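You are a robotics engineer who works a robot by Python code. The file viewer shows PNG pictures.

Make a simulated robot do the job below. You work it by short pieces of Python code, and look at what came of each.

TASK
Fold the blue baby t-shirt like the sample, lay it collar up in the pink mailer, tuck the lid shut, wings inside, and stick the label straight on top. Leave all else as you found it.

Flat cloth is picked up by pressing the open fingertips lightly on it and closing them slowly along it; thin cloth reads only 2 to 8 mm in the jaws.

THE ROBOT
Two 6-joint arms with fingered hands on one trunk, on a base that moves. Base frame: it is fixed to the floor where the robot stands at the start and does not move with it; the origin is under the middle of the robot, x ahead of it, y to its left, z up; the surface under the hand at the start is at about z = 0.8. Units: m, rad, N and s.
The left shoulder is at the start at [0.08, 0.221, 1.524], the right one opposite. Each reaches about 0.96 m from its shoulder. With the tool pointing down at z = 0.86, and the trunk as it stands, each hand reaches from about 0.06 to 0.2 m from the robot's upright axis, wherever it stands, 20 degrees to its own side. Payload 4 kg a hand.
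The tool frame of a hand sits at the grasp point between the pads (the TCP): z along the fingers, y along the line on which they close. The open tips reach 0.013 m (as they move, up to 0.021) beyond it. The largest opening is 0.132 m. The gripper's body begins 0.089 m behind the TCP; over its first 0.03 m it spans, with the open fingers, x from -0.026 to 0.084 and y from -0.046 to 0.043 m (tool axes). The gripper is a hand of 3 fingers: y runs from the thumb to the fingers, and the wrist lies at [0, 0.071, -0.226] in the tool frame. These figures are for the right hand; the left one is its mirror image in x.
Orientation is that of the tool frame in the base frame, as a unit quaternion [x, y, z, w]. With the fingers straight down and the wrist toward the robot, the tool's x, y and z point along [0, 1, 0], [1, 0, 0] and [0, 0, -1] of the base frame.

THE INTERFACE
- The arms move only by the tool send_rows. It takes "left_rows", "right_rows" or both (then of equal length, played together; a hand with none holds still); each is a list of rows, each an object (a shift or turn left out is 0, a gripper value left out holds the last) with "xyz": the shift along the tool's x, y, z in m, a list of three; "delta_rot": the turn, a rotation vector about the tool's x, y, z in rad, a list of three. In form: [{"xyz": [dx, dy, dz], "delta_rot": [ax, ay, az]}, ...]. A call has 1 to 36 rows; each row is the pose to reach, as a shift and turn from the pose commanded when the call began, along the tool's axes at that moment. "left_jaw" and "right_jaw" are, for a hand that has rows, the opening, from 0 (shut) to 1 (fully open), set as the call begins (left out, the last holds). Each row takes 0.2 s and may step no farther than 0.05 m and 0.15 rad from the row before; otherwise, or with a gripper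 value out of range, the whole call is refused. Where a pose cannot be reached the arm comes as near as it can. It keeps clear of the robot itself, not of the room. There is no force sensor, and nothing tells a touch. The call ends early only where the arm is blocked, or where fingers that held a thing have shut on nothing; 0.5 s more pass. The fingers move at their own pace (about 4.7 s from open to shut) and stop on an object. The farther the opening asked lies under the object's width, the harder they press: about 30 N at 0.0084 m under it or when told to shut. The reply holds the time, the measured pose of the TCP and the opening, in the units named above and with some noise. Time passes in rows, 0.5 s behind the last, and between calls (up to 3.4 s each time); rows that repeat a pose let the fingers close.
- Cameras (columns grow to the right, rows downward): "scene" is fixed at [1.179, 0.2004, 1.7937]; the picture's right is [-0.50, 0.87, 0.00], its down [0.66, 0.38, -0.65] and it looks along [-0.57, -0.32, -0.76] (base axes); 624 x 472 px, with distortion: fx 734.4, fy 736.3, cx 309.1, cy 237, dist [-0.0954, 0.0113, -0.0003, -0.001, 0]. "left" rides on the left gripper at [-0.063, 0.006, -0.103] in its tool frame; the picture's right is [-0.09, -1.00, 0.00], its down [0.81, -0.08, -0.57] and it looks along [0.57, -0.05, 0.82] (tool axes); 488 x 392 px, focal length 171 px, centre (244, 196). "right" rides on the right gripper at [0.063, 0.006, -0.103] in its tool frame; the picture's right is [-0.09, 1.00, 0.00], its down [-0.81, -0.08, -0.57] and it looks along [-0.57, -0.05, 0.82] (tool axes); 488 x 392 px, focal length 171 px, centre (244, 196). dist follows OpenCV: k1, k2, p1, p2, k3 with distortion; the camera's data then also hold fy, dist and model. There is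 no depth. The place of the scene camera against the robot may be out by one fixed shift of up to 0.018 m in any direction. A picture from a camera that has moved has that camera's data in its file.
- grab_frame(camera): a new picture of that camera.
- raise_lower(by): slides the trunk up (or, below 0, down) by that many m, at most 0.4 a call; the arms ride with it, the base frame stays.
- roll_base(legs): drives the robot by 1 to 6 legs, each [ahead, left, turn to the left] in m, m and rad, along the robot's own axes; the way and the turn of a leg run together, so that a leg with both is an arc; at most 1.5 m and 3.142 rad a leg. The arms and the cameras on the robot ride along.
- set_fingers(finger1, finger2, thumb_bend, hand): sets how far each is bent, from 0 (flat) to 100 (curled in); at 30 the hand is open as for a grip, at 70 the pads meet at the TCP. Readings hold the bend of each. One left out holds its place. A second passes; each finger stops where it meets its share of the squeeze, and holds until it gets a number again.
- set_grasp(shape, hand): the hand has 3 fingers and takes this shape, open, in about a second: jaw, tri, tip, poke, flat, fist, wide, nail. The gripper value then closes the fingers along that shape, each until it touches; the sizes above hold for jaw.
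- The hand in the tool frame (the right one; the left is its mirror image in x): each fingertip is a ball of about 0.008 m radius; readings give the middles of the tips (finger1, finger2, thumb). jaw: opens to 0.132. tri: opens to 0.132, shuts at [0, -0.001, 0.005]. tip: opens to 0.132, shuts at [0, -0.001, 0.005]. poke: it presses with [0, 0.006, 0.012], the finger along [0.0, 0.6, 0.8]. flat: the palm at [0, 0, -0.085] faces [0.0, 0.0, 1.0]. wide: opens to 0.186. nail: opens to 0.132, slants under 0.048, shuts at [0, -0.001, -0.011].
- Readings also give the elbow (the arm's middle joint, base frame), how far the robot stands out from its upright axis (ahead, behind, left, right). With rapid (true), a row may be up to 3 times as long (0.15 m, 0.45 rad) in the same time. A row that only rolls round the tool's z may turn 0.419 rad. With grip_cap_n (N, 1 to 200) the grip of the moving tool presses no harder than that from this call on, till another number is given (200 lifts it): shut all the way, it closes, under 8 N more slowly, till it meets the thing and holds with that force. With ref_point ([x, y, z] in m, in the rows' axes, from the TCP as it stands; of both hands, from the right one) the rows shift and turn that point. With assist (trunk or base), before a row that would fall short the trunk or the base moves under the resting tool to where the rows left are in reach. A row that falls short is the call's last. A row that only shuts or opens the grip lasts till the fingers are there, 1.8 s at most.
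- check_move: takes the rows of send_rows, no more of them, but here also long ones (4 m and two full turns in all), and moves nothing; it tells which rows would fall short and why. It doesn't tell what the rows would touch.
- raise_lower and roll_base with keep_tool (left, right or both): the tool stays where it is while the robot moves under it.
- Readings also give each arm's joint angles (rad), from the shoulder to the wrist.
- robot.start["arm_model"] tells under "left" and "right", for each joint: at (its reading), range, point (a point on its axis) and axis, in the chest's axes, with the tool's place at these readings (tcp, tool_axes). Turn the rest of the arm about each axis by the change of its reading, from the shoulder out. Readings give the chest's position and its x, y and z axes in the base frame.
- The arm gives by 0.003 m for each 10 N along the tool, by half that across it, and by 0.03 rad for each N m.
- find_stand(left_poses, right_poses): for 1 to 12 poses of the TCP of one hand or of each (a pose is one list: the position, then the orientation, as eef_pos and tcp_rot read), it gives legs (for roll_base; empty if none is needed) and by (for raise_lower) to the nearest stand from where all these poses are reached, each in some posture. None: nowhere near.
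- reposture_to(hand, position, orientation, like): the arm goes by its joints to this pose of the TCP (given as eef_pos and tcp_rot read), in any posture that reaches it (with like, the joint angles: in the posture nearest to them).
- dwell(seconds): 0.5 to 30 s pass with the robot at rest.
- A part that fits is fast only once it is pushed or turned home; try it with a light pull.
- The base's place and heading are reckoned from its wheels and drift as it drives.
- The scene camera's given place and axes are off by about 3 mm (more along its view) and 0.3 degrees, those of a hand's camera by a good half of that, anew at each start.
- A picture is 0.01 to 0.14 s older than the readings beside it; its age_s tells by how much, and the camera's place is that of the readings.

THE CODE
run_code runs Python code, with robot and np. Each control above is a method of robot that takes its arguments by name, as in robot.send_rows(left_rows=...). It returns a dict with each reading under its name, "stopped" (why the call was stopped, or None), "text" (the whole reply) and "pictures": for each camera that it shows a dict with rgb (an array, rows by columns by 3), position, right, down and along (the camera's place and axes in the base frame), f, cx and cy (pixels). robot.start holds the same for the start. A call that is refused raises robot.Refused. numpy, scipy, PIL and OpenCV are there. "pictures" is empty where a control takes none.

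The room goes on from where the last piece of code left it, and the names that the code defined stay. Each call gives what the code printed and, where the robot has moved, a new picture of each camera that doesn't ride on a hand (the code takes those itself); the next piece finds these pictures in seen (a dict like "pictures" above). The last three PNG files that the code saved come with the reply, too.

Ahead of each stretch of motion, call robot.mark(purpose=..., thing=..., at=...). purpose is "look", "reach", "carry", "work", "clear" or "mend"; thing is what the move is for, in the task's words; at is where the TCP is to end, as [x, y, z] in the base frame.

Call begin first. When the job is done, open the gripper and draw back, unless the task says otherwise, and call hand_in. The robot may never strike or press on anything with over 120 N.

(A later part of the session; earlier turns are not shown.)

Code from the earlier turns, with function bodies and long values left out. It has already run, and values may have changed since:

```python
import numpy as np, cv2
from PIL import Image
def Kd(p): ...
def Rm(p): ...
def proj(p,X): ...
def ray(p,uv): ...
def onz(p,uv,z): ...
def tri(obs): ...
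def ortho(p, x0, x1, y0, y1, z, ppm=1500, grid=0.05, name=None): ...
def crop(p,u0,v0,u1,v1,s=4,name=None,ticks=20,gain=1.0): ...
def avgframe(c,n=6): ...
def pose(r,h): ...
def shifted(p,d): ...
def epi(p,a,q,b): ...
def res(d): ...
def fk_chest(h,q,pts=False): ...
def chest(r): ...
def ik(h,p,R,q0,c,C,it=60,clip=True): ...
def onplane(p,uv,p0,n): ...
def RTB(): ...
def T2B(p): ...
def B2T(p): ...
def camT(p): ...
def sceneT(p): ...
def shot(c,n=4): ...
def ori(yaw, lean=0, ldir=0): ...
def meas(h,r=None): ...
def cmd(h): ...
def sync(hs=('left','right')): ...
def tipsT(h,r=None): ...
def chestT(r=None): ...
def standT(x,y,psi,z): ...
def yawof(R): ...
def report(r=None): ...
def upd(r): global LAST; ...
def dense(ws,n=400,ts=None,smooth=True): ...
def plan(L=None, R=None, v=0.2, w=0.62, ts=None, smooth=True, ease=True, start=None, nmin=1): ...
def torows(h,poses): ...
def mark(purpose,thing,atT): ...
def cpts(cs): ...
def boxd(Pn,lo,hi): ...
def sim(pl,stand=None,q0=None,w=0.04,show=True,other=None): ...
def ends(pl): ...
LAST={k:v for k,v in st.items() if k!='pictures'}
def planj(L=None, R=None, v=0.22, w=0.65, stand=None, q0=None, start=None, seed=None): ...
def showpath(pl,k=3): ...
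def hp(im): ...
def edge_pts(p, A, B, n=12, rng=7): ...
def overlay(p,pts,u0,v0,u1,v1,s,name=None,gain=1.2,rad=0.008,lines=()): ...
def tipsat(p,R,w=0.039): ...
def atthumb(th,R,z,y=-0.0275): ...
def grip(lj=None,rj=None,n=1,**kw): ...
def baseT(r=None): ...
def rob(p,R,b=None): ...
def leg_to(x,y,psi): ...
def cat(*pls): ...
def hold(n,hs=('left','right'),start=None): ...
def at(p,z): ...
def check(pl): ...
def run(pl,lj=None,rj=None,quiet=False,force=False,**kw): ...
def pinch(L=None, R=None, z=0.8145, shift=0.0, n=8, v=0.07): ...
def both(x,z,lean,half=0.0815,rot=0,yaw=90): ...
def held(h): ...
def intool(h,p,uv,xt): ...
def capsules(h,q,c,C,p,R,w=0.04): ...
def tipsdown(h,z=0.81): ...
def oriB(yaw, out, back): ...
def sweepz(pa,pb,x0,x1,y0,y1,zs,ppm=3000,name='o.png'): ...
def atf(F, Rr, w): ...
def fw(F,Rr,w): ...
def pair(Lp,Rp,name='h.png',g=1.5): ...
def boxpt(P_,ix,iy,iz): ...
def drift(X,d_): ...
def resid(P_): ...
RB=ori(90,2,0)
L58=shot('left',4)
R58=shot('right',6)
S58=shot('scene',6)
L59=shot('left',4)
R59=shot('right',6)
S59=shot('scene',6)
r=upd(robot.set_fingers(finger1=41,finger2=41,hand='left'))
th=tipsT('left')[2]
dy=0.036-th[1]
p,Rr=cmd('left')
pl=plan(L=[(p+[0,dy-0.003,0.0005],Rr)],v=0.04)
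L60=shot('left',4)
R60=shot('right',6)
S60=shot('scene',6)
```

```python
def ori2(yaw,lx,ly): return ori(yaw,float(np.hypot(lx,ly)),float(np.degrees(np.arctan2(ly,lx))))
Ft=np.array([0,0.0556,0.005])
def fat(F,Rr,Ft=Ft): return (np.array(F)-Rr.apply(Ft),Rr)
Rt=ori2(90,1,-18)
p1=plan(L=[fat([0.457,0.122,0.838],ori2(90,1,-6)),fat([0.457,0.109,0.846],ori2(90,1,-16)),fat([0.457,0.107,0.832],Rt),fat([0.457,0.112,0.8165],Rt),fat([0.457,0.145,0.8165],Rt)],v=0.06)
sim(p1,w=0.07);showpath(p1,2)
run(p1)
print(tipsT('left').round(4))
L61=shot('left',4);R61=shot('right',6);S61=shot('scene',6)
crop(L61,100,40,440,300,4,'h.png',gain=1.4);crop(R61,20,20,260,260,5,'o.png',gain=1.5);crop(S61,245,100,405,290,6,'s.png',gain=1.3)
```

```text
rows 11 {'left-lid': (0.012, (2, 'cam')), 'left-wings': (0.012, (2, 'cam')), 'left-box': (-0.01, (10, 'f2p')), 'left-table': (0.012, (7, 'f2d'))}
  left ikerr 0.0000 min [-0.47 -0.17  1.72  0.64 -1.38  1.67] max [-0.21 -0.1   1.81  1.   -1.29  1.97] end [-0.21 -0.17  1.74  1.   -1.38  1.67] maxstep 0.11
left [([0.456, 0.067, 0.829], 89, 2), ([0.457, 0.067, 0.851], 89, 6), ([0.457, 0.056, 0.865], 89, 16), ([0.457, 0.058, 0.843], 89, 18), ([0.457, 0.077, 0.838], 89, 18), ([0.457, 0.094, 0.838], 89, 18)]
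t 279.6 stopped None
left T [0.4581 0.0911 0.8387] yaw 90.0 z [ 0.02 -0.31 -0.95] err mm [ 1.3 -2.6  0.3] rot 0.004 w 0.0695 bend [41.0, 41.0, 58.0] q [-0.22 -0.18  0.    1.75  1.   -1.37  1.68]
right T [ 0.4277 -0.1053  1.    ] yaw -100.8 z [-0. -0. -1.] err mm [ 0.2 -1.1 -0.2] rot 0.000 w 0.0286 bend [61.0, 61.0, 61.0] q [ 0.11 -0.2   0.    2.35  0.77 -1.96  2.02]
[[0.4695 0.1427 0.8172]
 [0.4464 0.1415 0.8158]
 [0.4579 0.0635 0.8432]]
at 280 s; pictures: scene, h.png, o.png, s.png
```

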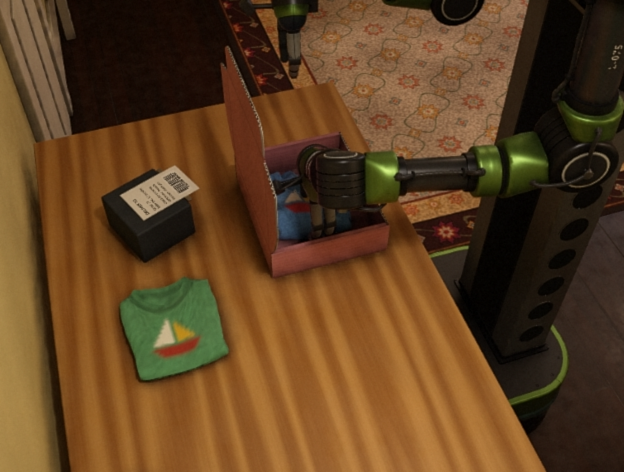

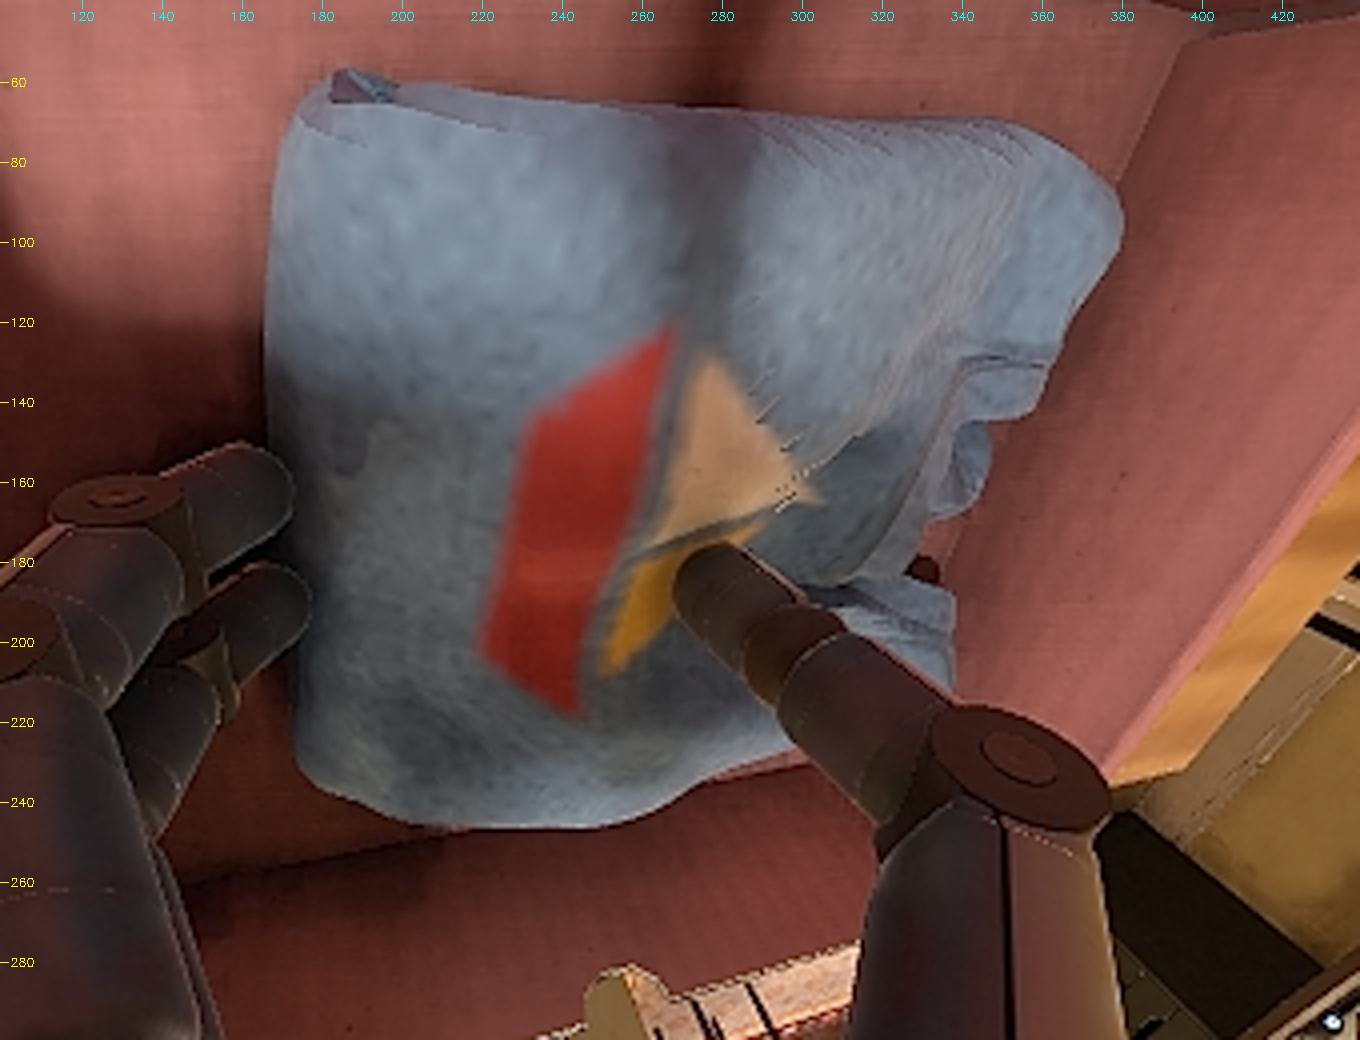

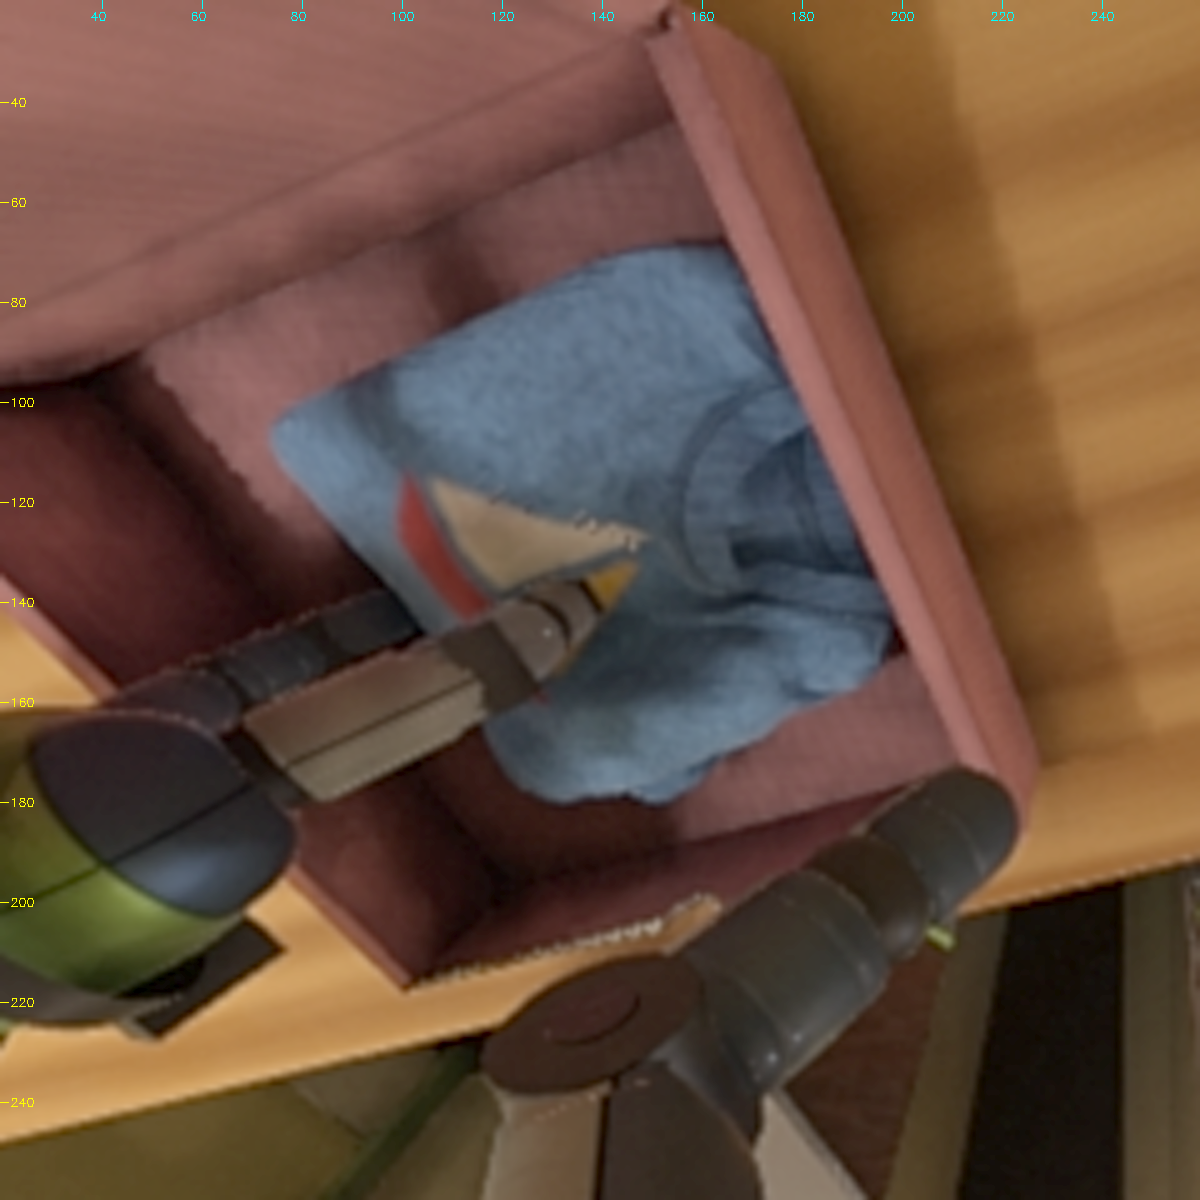

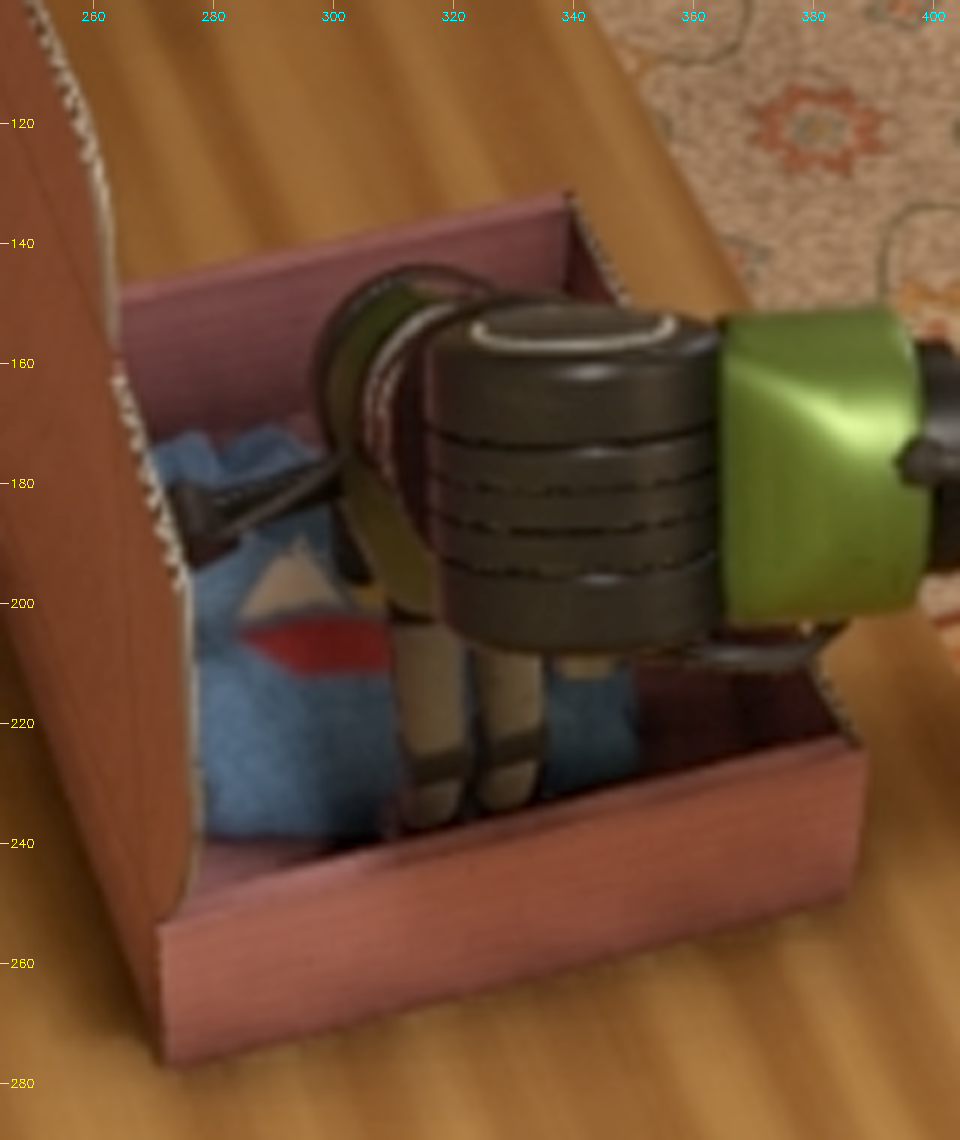

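```python
for nm_,obs_ in [('hull tip far',[(L61,(268.5,120.5)),(R61,(100.5,114)),(S61,(284.5,205))]),
                 ('hull bottom far',[(L61,(232,144)),(S61,(295,211.7))]),
                 ('sail corner',[(L61,(276,127.5)),(R61,(105.5,115)),(S61,(283.5,202.3))]),
                 ('sail top',[(L61,(305,165)),(R61,(149.5,127.5)),(S61,(294.5,188.5))]),
                 ('hull near tip',[(L61,(245,219)),(R61,(128.5,160))]),
                 ('nose far corner',[(L61,(175,66)),(R61,(73.5,106))])]:
    X,e=tri(obs_);print(nm_,X.round(4),np.round(e,4))
a=ortho(L61,0.34,0.57,-0.06,0.21,0.82,3200,0.02);b=ortho(R61,0.34,0.57,-0.06,0.21,0.82,3200,0.02)
Image.fromarray((255*(np.hstack([a,b])/255)**0.7).astype(np.uint8)).save('o.png')
```

```text
hull tip far [0.5009 0.0822 0.8411] [0.0013 0.0005 0.0018]
hull bottom far [0.4865 0.1006 0.837 ] [0.0011 0.0011]
sail corner [0.4987 0.0762 0.8413] [0.0002 0.0003 0.0005]
sail top [0.4661 0.0352 0.8265] [0.0007 0.0006 0.0007]
hull near tip [0.432  0.0887 0.8427] [0.0007 0.0007]
nose far corner [0.5223 0.128  0.8211] [0.0001 0.0001]
at 280 s; pictures: o.png
```

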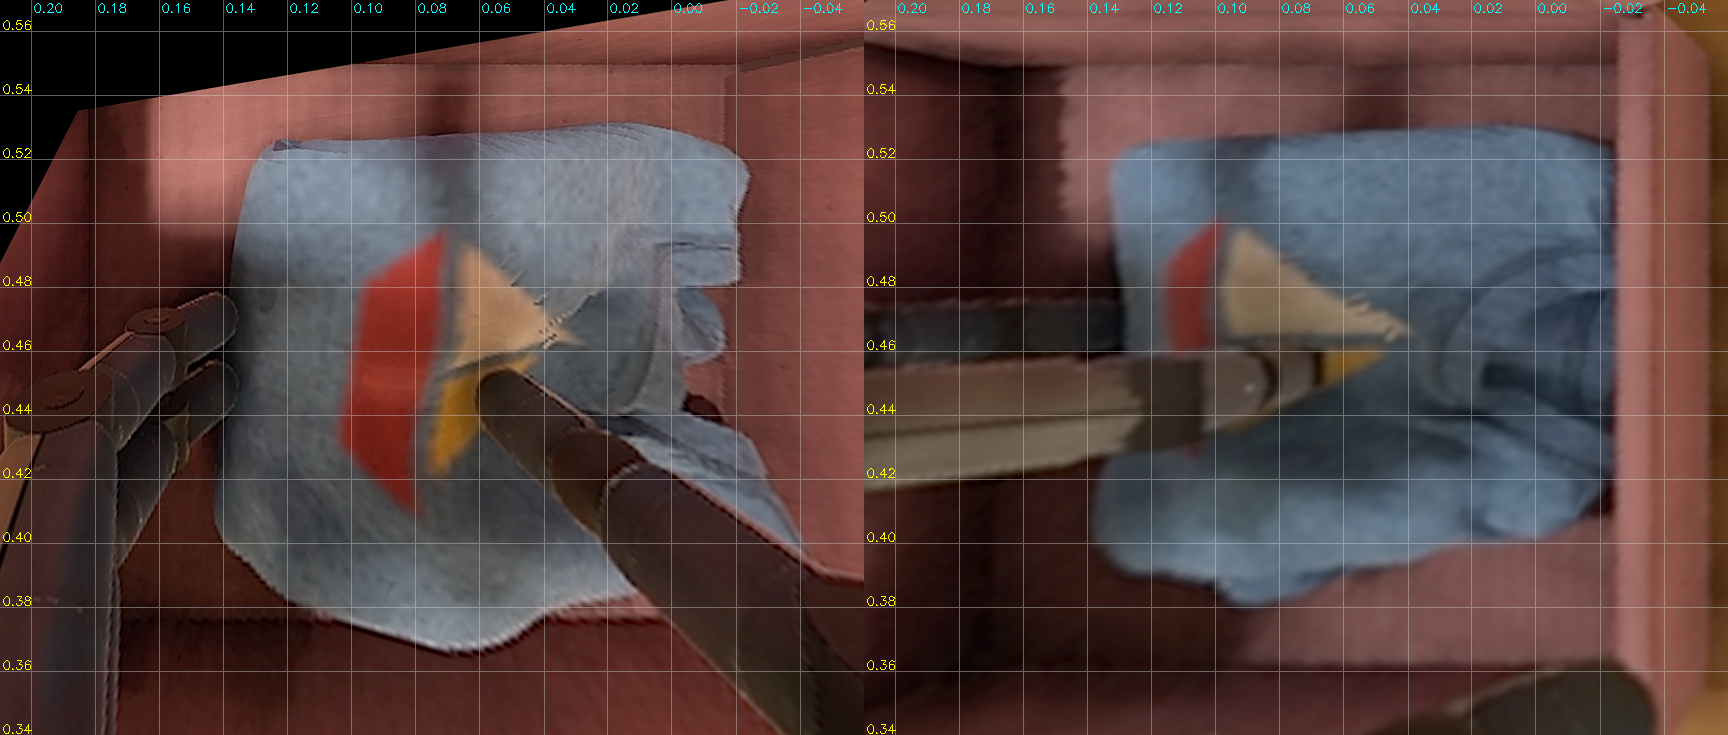

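```python
p1=plan(L=[fat([0.457,0.141,0.842],Rt),fat([0.457,0.120,0.853],Rt),fat([0.457,0.109,0.845],Rt),fat([0.457,0.114,0.8160],Rt),fat([0.457,0.140,0.8160],Rt)],v=0.06)
run(p1)
print(tipsT('left').round(4))
L62=shot('left',4);R62=shot('right',6);S62=shot('scene',6)
crop(L62,100,40,440,300,4,'h.png',gain=1.4);crop(R62,20,20,260,260,5,'s.png',gain=1.5)
a=ortho(L62,0.34,0.57,-0.06,0.21,0.82,3200,0.02);b=ortho(R62,0.34,0.57,-0.06,0.21,0.82,3200,0.02)
Image.fromarray((255*(np.hstack([a,b])/255)**0.7).astype(np.uint8)).save('o.png')
```

```text
t 282.4 stopped None
left T [0.4578 0.0853 0.8404] yaw 89.9 z [ 0.02 -0.31 -0.95] err mm [ 1.  -3.4  2.5] rot 0.003 w 0.0662 bend [43.0, 42.0, 58.0] q [-0.24 -0.18  0.    1.75  1.   -1.35  1.7 ]
right T [ 0.4274 -0.1056  0.9999] yaw -100.8 z [-0.  0. -1.] err mm [-0.1 -1.3 -0.3] rot 0.003 w 0.0286 bend [61.0, 61.0, 61.0] q [ 0.11 -0.2   0.    2.35  0.77 -1.96  2.02]
[[0.47   0.1329 0.8197]
 [0.4454 0.1348 0.8177]
 [0.4575 0.0577 0.8449]]
at 282 s; pictures: scene, h.png, s.png, o.png
```

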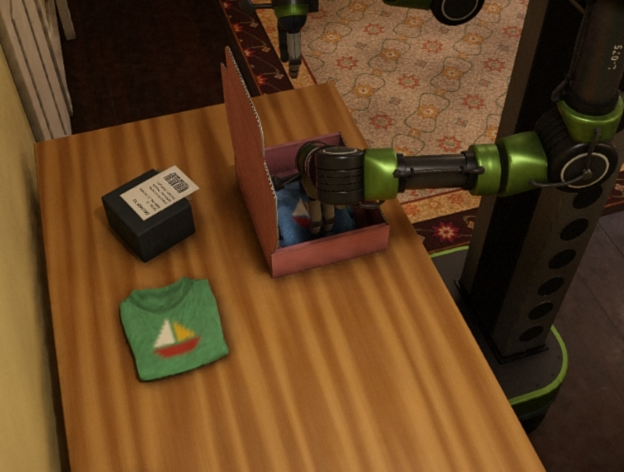

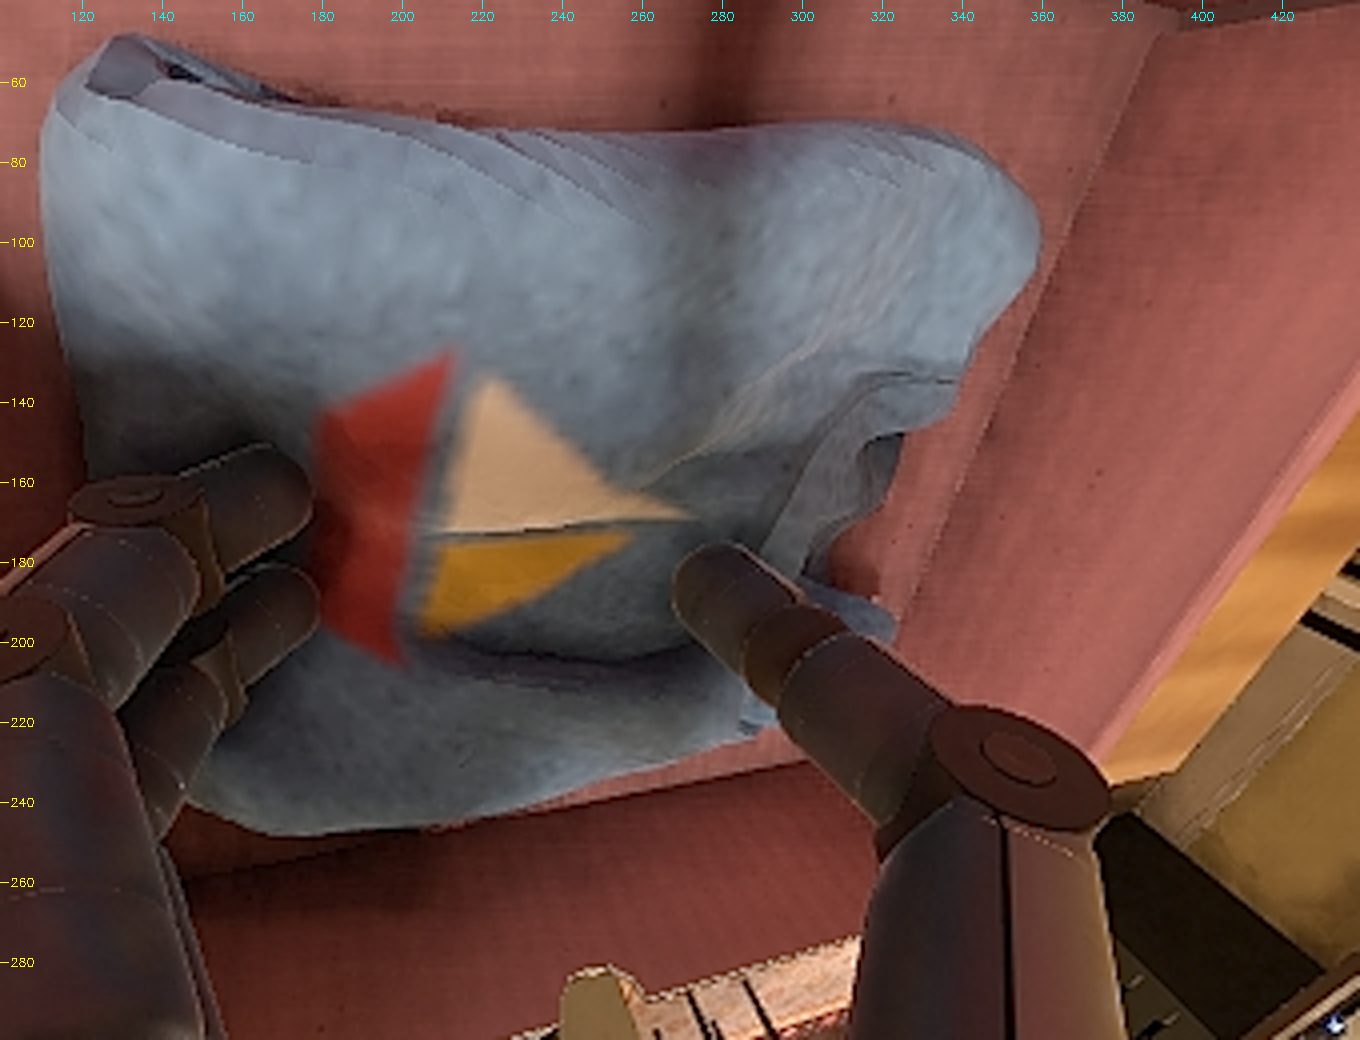

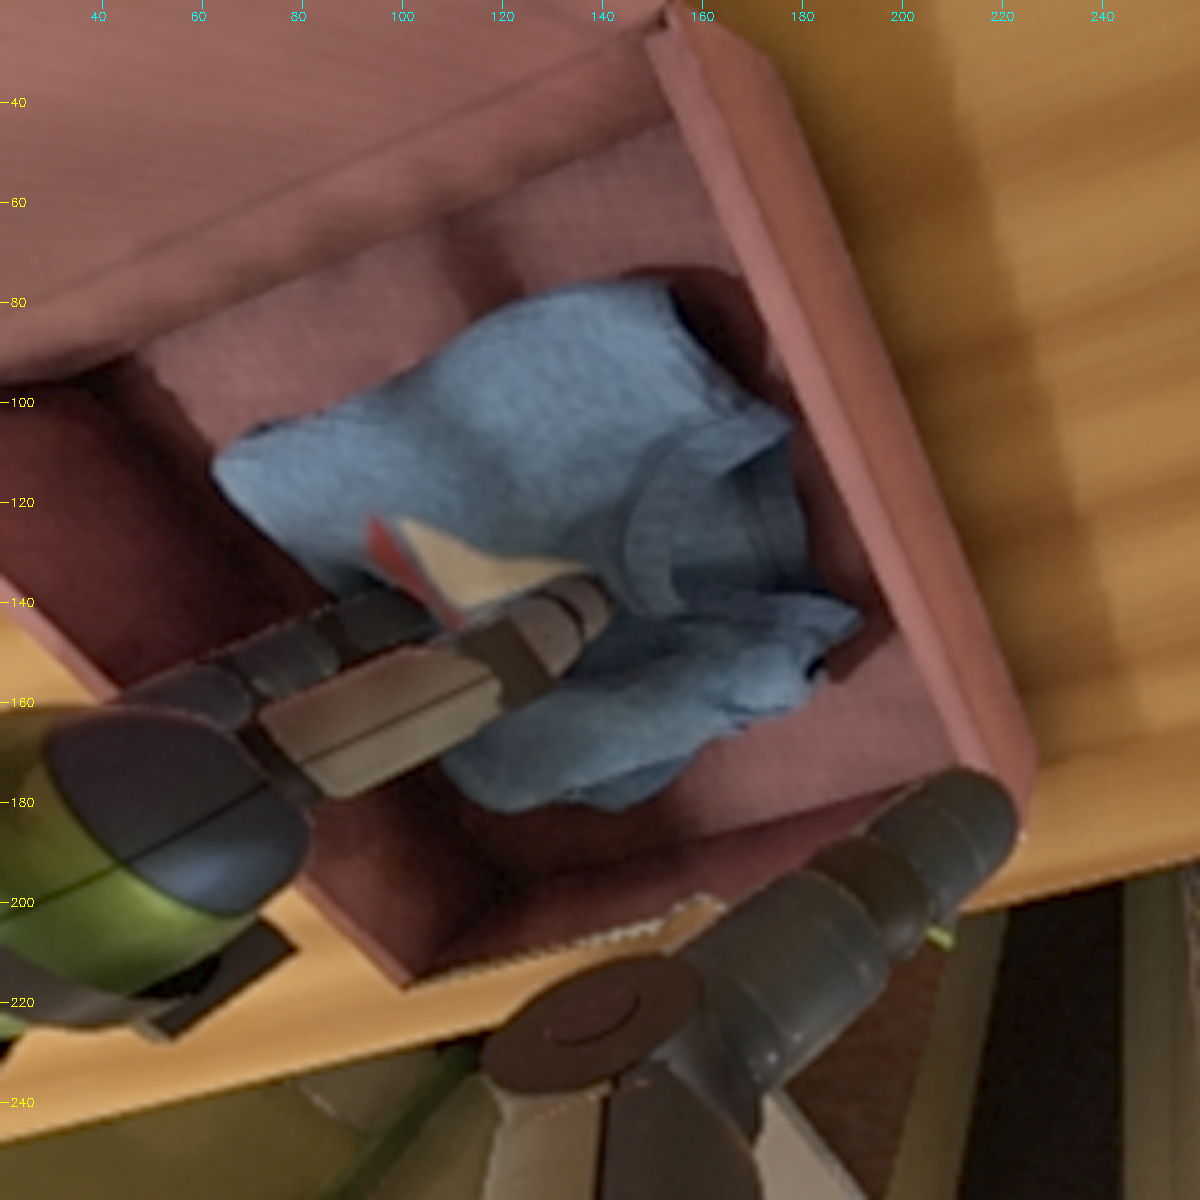

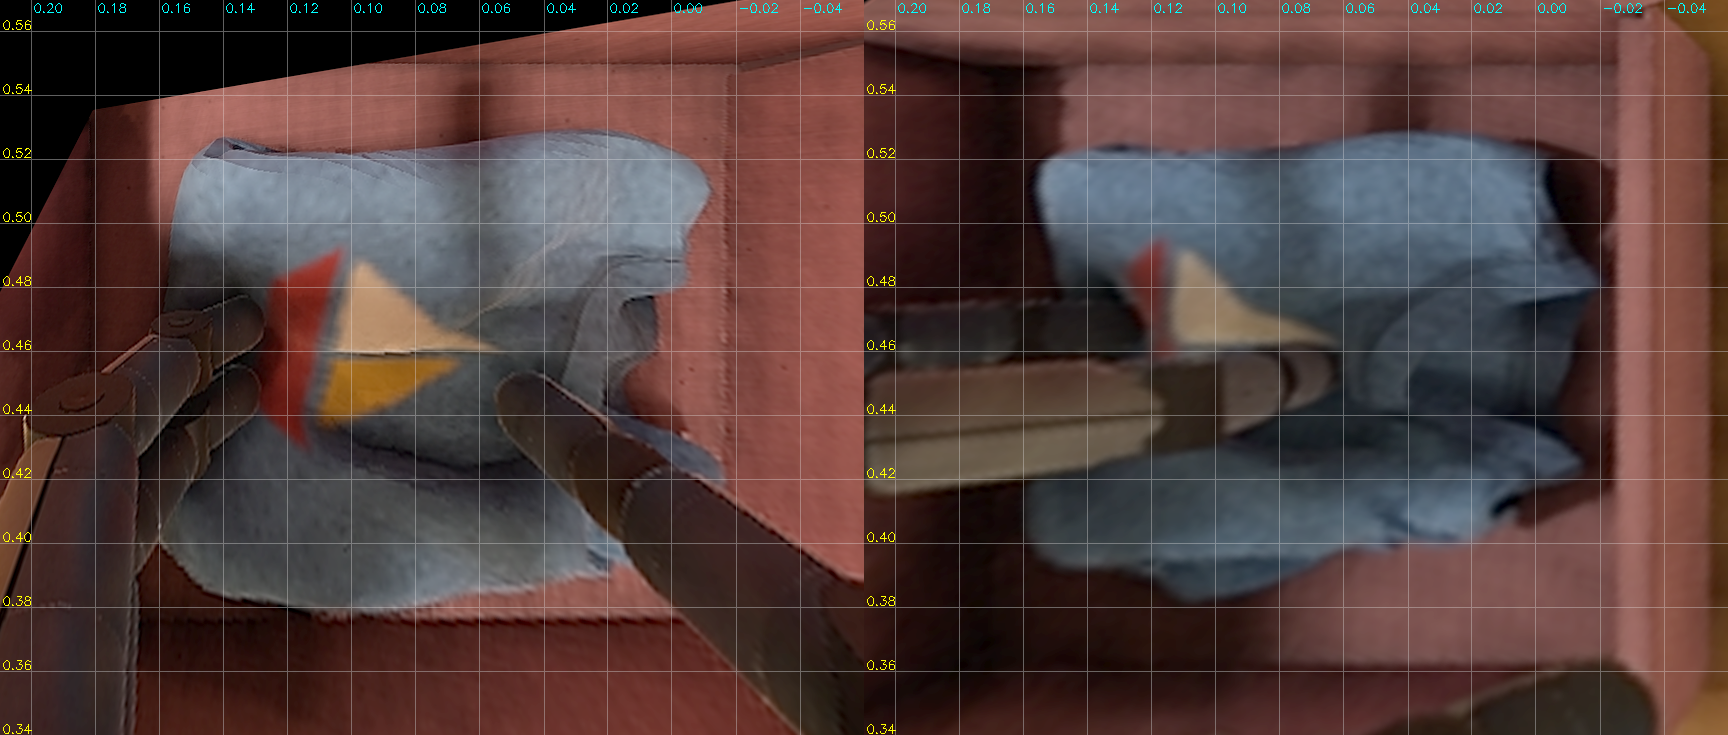

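```python
mark('clear','blue baby t-shirt',[0.45,0.075,0.905])
p1=plan(L=[fat([0.457,0.138,0.84],Rt),([0.450,0.075,0.905],ori2(90,2,-4))],v=0.12)
run(p1)
L63=shot('left',4);R63=shot('right',6);S63=shot('scene',6)
crop(L63,120,60,400,300,4,'h.png',gain=1.4);crop(S63,245,120,405,290,6,'s.png',gain=1.4)
a=ortho(L63,0.34,0.57,-0.06,0.21,0.825,3200,0.02);b=ortho(R63,0.34,0.57,-0.06,0.21,0.825,3200,0.02)
Image.fromarray((255*(np.hstack([a,b])/255)**0.7).astype(np.uint8)).save('o.png')
```

```text
t 284.7 stopped None
left T [0.4506 0.0735 0.9046] yaw 90.1 z [ 0.03 -0.07 -1.  ] err mm [ 0.6 -1.5 -0.4] rot 0.004 w 0.0695 bend [41.0, 41.0, 58.0] q [-0.44 -0.14  0.    1.99  0.67 -1.46  2.06]
right T [ 0.4274 -0.1054  1.    ] yaw -100.8 z [-0.  0. -1.] err mm [-0.1 -1.2 -0.2] rot 0.003 w 0.0286 bend [61.0, 61.0, 61.0] q [ 0.11 -0.2   0.    2.36  0.77 -1.96  2.02]
at 285 s; pictures: scene, h.png, s.png, o.png
```

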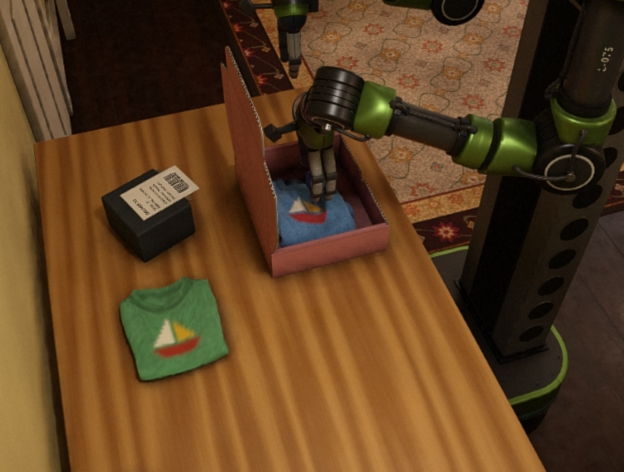

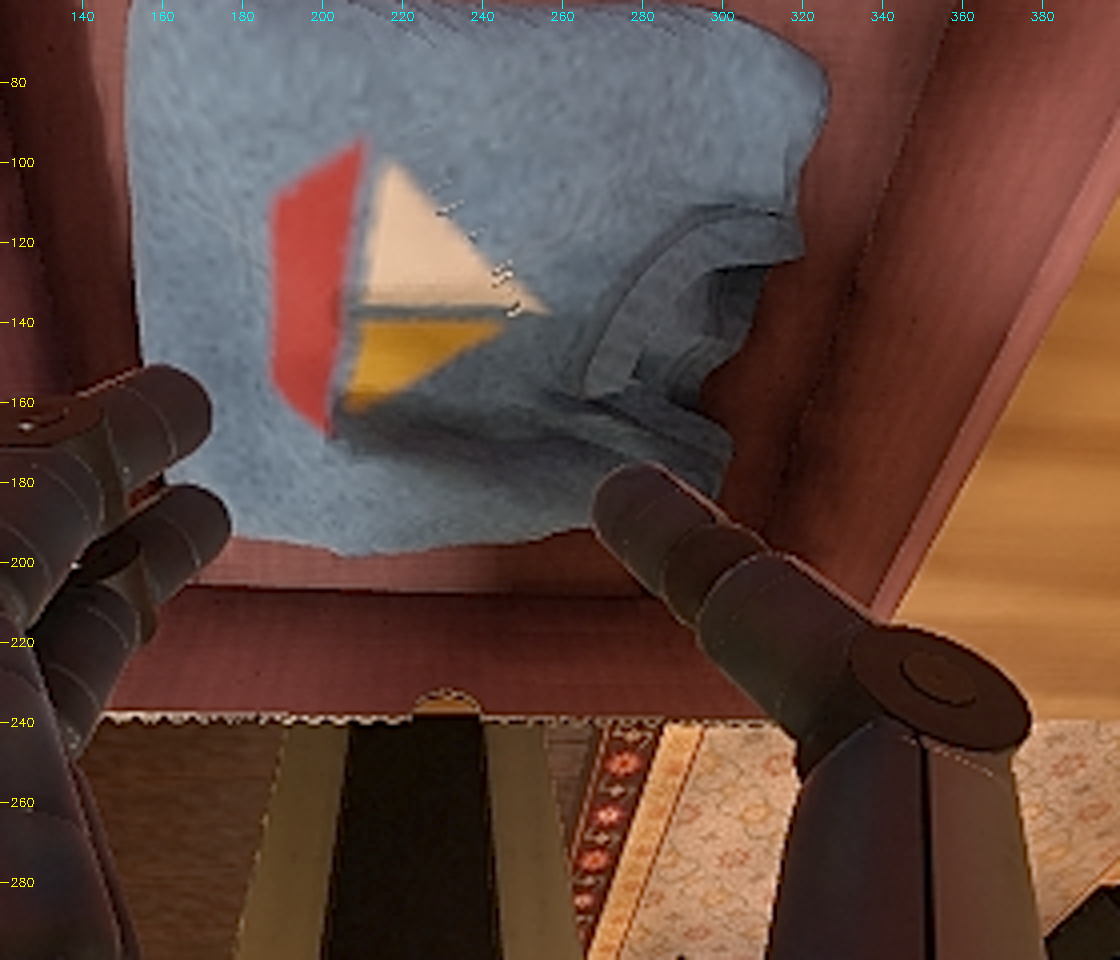

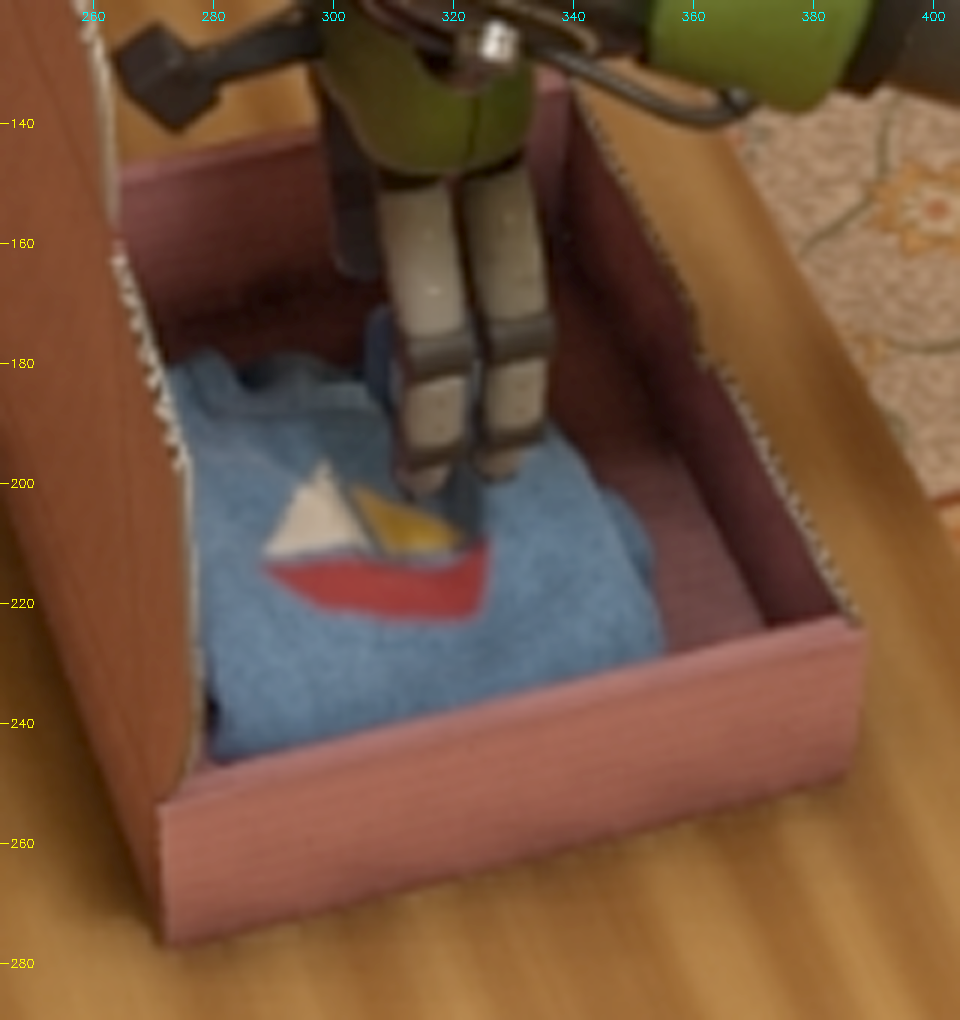

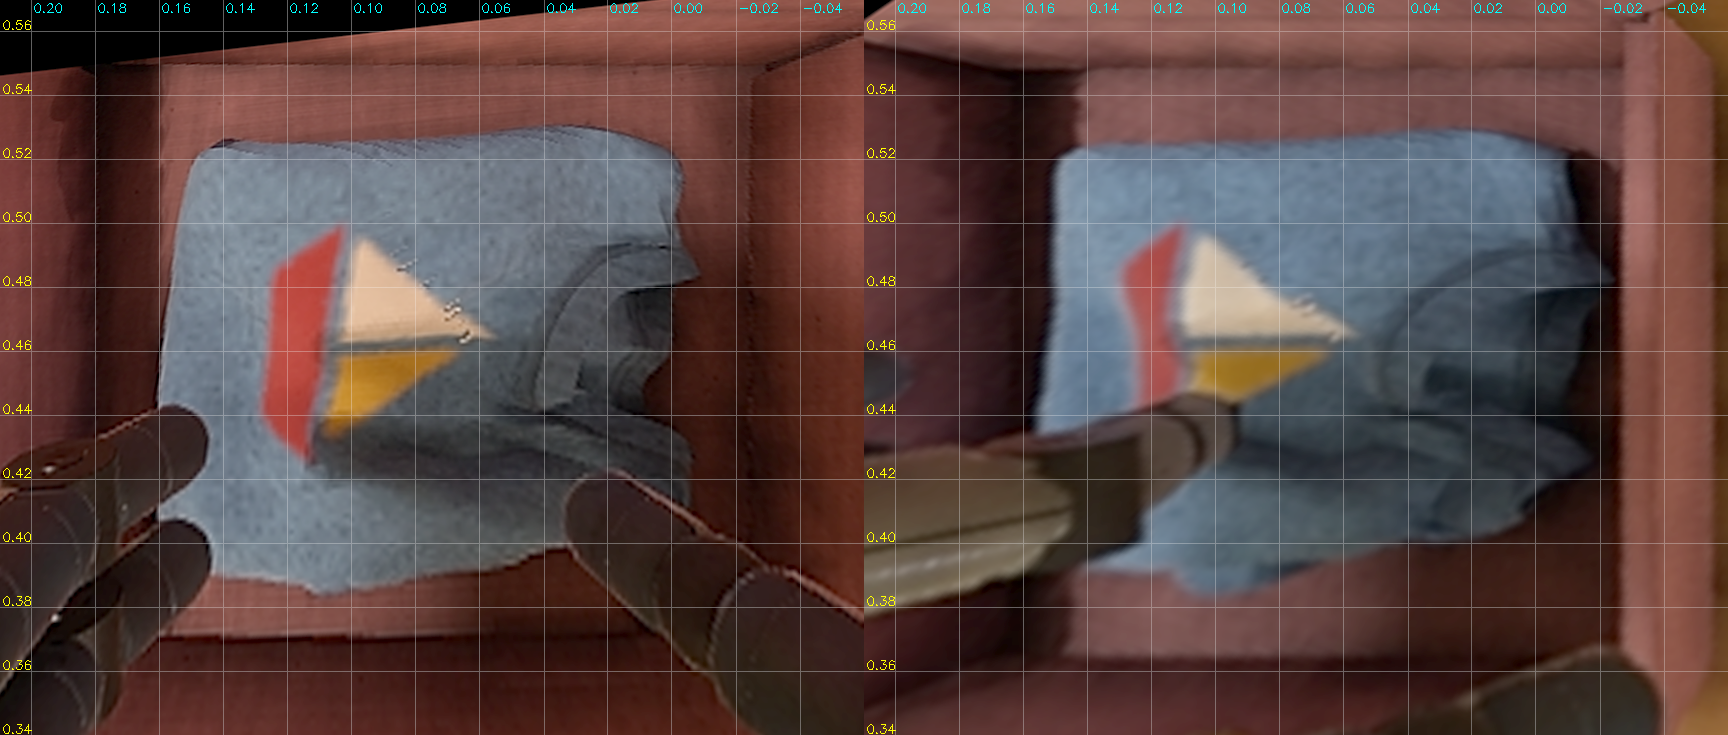

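```python
a=crop(L63,140,50,340,210,5,ticks=10,gain=1.5);b=crop(R63,50,65,210,193,6,ticks=10,gain=1.6)
H=max(a.shape[0],b.shape[0]);Image.fromarray(np.hstack([np.pad(a,((0,H-a.shape[0]),(0,0),(0,0))),np.pad(b,((0,H-b.shape[0]),(0,0),(0,0)))])).save('h.png')
# dense plane sweep between the two hand cameras and the scene camera
def hsweep(pics,x0,x1,y0,y1,zs,ppm=1500,win=15):
    best=None;S_=[]
    for z in zs:
        g_=[cv2.GaussianBlur(ortho(p_,x0,x1,y0,y1,z,ppm,0).astype(np.float32).mean(2),(0,0),1.2) for p_ in pics]
        g_=[x-cv2.blur(x,(win,win)) for x in g_];g_=[x/np.sqrt(cv2.blur(x*x,(win,win))+1) for x in g_]
        s_=sum(cv2.blur(g_[i]*g_[j],(win*2,win*2)) for i in range(len(g_)) for j in range(i))
        S_.append(s_)
    S_=np.array(S_);return np.array(zs)[S_.argmax(0)],S_.max(0)
Z,Q=hsweep([L63,R63,S63],0.385,0.53,-0.01,0.16,np.arange(0.806,0.86,0.002))
np.set_printoptions(linewidth=200);print(((Z[10::22,10::22]-0.805)*1000).round().astype(int));print(Q[10::22,10::22].round(1))
```

```text
[[21 21 13 21 29  9 25 21 17 13 13 11]
 [21 31 31 33 31 29 27 25 17 11 15  9]
 [21 25 29 31 31 29 29 27 19 13 11  1]
 [ 1 21 27 31 31 31 27 23 21 17 11 11]
 [11 17 49 31 31 21 21 25 25 19  9  5]
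 [11 15 17 25 25 21 19 25 25 11  3  3]
 [13  1 15 23  9 29  1 13 21 21 13 11]
 [29  1 45 23 29 13 21 19 19 19 19 47]
 [29  1 31 37 35 31 31 23 17 13 35  3]
 [29 21 27 37 39 27 29 23 41 39  1 21]]
[[1.  1.1 0.6 1.2 1.  0.6 1.  0.7 1.3 0.9 0.8 0.7]
 [0.9 0.6 1.4 1.4 1.3 1.  0.6 0.4 0.5 0.6 0.7 0.6]
 [0.6 0.7 1.4 2.3 2.  1.7 1.3 1.  1.  1.4 1.5 0.6]
 [0.9 0.7 0.7 1.4 1.9 2.  0.8 1.3 1.2 0.6 1.7 1.5]
 [0.5 0.7 0.6 0.8 1.7 2.1 2.  1.3 1.6 0.8 1.  1. ]
 [0.9 0.9 0.8 0.7 0.9 1.  0.6 0.7 1.8 0.5 0.8 1.5]
 [0.2 0.3 0.5 0.5 0.8 1.  0.4 1.1 1.4 1.  1.5 1.1]
 [0.6 0.5 0.4 0.4 0.7 0.9 0.9 0.4 0.7 0.8 0.8 0.6]
 [0.7 0.6 1.  1.4 0.8 0.5 1.2 0.5 0.5 0.2 0.5 0.2]
 [0.5 0.7 1.2 1.1 0.5 0.9 1.  0.4 0.3 0.3 0.3 0.1]]
at 285 s; pictures: h.png
```

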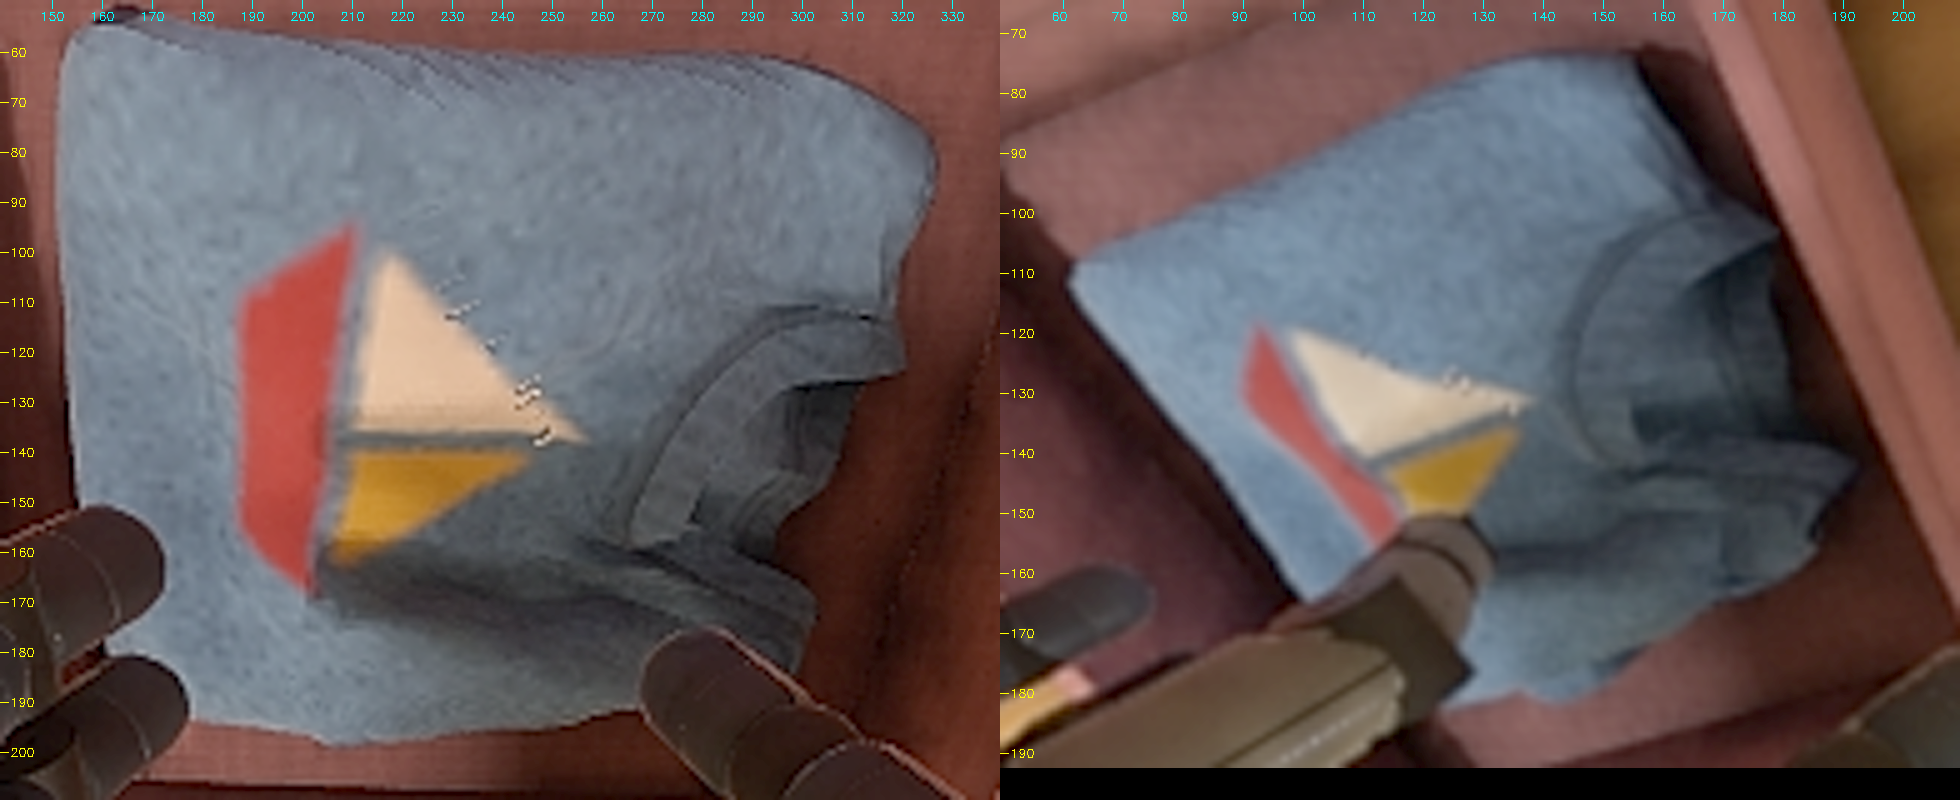

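```python
mark('work','smooth the blue baby t-shirt',[0.403,0.048,0.825])
Rs_=ori2(90,0,-1)
p1=plan(L=[([0.424,0.053,0.852],Rs_),([0.419,0.052,0.8245],Rs_),([0.402,0.048,0.8235],Rs_)],v=0.07)
run(p1);print(tipsT('left').round(4))
p2=plan(L=[([0.403,0.048,0.85],Rs_),([0.435,0.085,0.915],ori2(90,2,-3))],v=0.12)
run(p2,quiet=True)
L64=shot('left',4);R64=shot('right',6);S64=shot('scene',6)
crop(L64,120,30,400,270,4,'h.png',gain=1.4);crop(S64,245,120,405,290,6,'s.png',gain=1.4)
a=ortho(L64,0.34,0.57,-0.06,0.21,0.825,3200,0.02);b=ortho(R64,0.34,0.57,-0.06,0.21,0.825,3200,0.02)
Image.fromarray((255*(np.hstack([a,b])/255)**0.7).astype(np.uint8)).save('o.png')
Z,Q=hsweep([L64,R64,S64],0.375,0.53,-0.01,0.16,np.arange(0.806,0.86,0.002));print(((Z[10::22,10::22]-0.805)*1000).round().astype(int))
```

```text
t 286.9 stopped None
left T [0.4043 0.0463 0.8255] yaw 89.9 z [ 0.   -0.01 -1.  ] err mm [ 2.3 -1.7  2. ] rot 0.009 w 0.0711 bend [40.0, 40.0, 58.0] q [-0.61 -0.19  0.    1.82  0.6  -1.23  2.09]
right T [ 0.4275 -0.1054  0.9998] yaw -100.8 z [-0.  0. -1.] err mm [ 0.  -1.2 -0.4] rot 0.003 w 0.0286 bend [61.0, 61.0, 61.0] q [ 0.11 -0.2   0.    2.35  0.77 -1.96  2.02]
[[0.4171 0.1029 0.8198]
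 [0.3928 0.1033 0.8205]
 [0.404  0.0187 0.8216]]
[[ 5  5  3  5 23 23 23  5 13  5  9  1]
 [21 23 23 21 19 27 25 21 13 13  7  1]
 [21 31 33 33 31 27 27 23 17 11 13  5]
 [21 31 31 31 29 27 27 21 19 11 11  9]
 [21 25 29 29 29 27 23 23 23 19  9  5]
 [13 21 27 27 27 21 19 23 23 21  7  5]
 [13 17 19 23 23 21 21 21 19  7  5  1]
 [21 21 23 19 21 23 23 23 17 13  7  5]
 [ 3 27 25 27 25 23 23 21 17 11  9  9]
 [ 3 25 25 25 23 31 15 25 29 27  9  9]
 [ 3 21 25 31 33 31 25 23 23 17 11  9]]
at 289 s; pictures: scene, h.png, s.png, o.png
```

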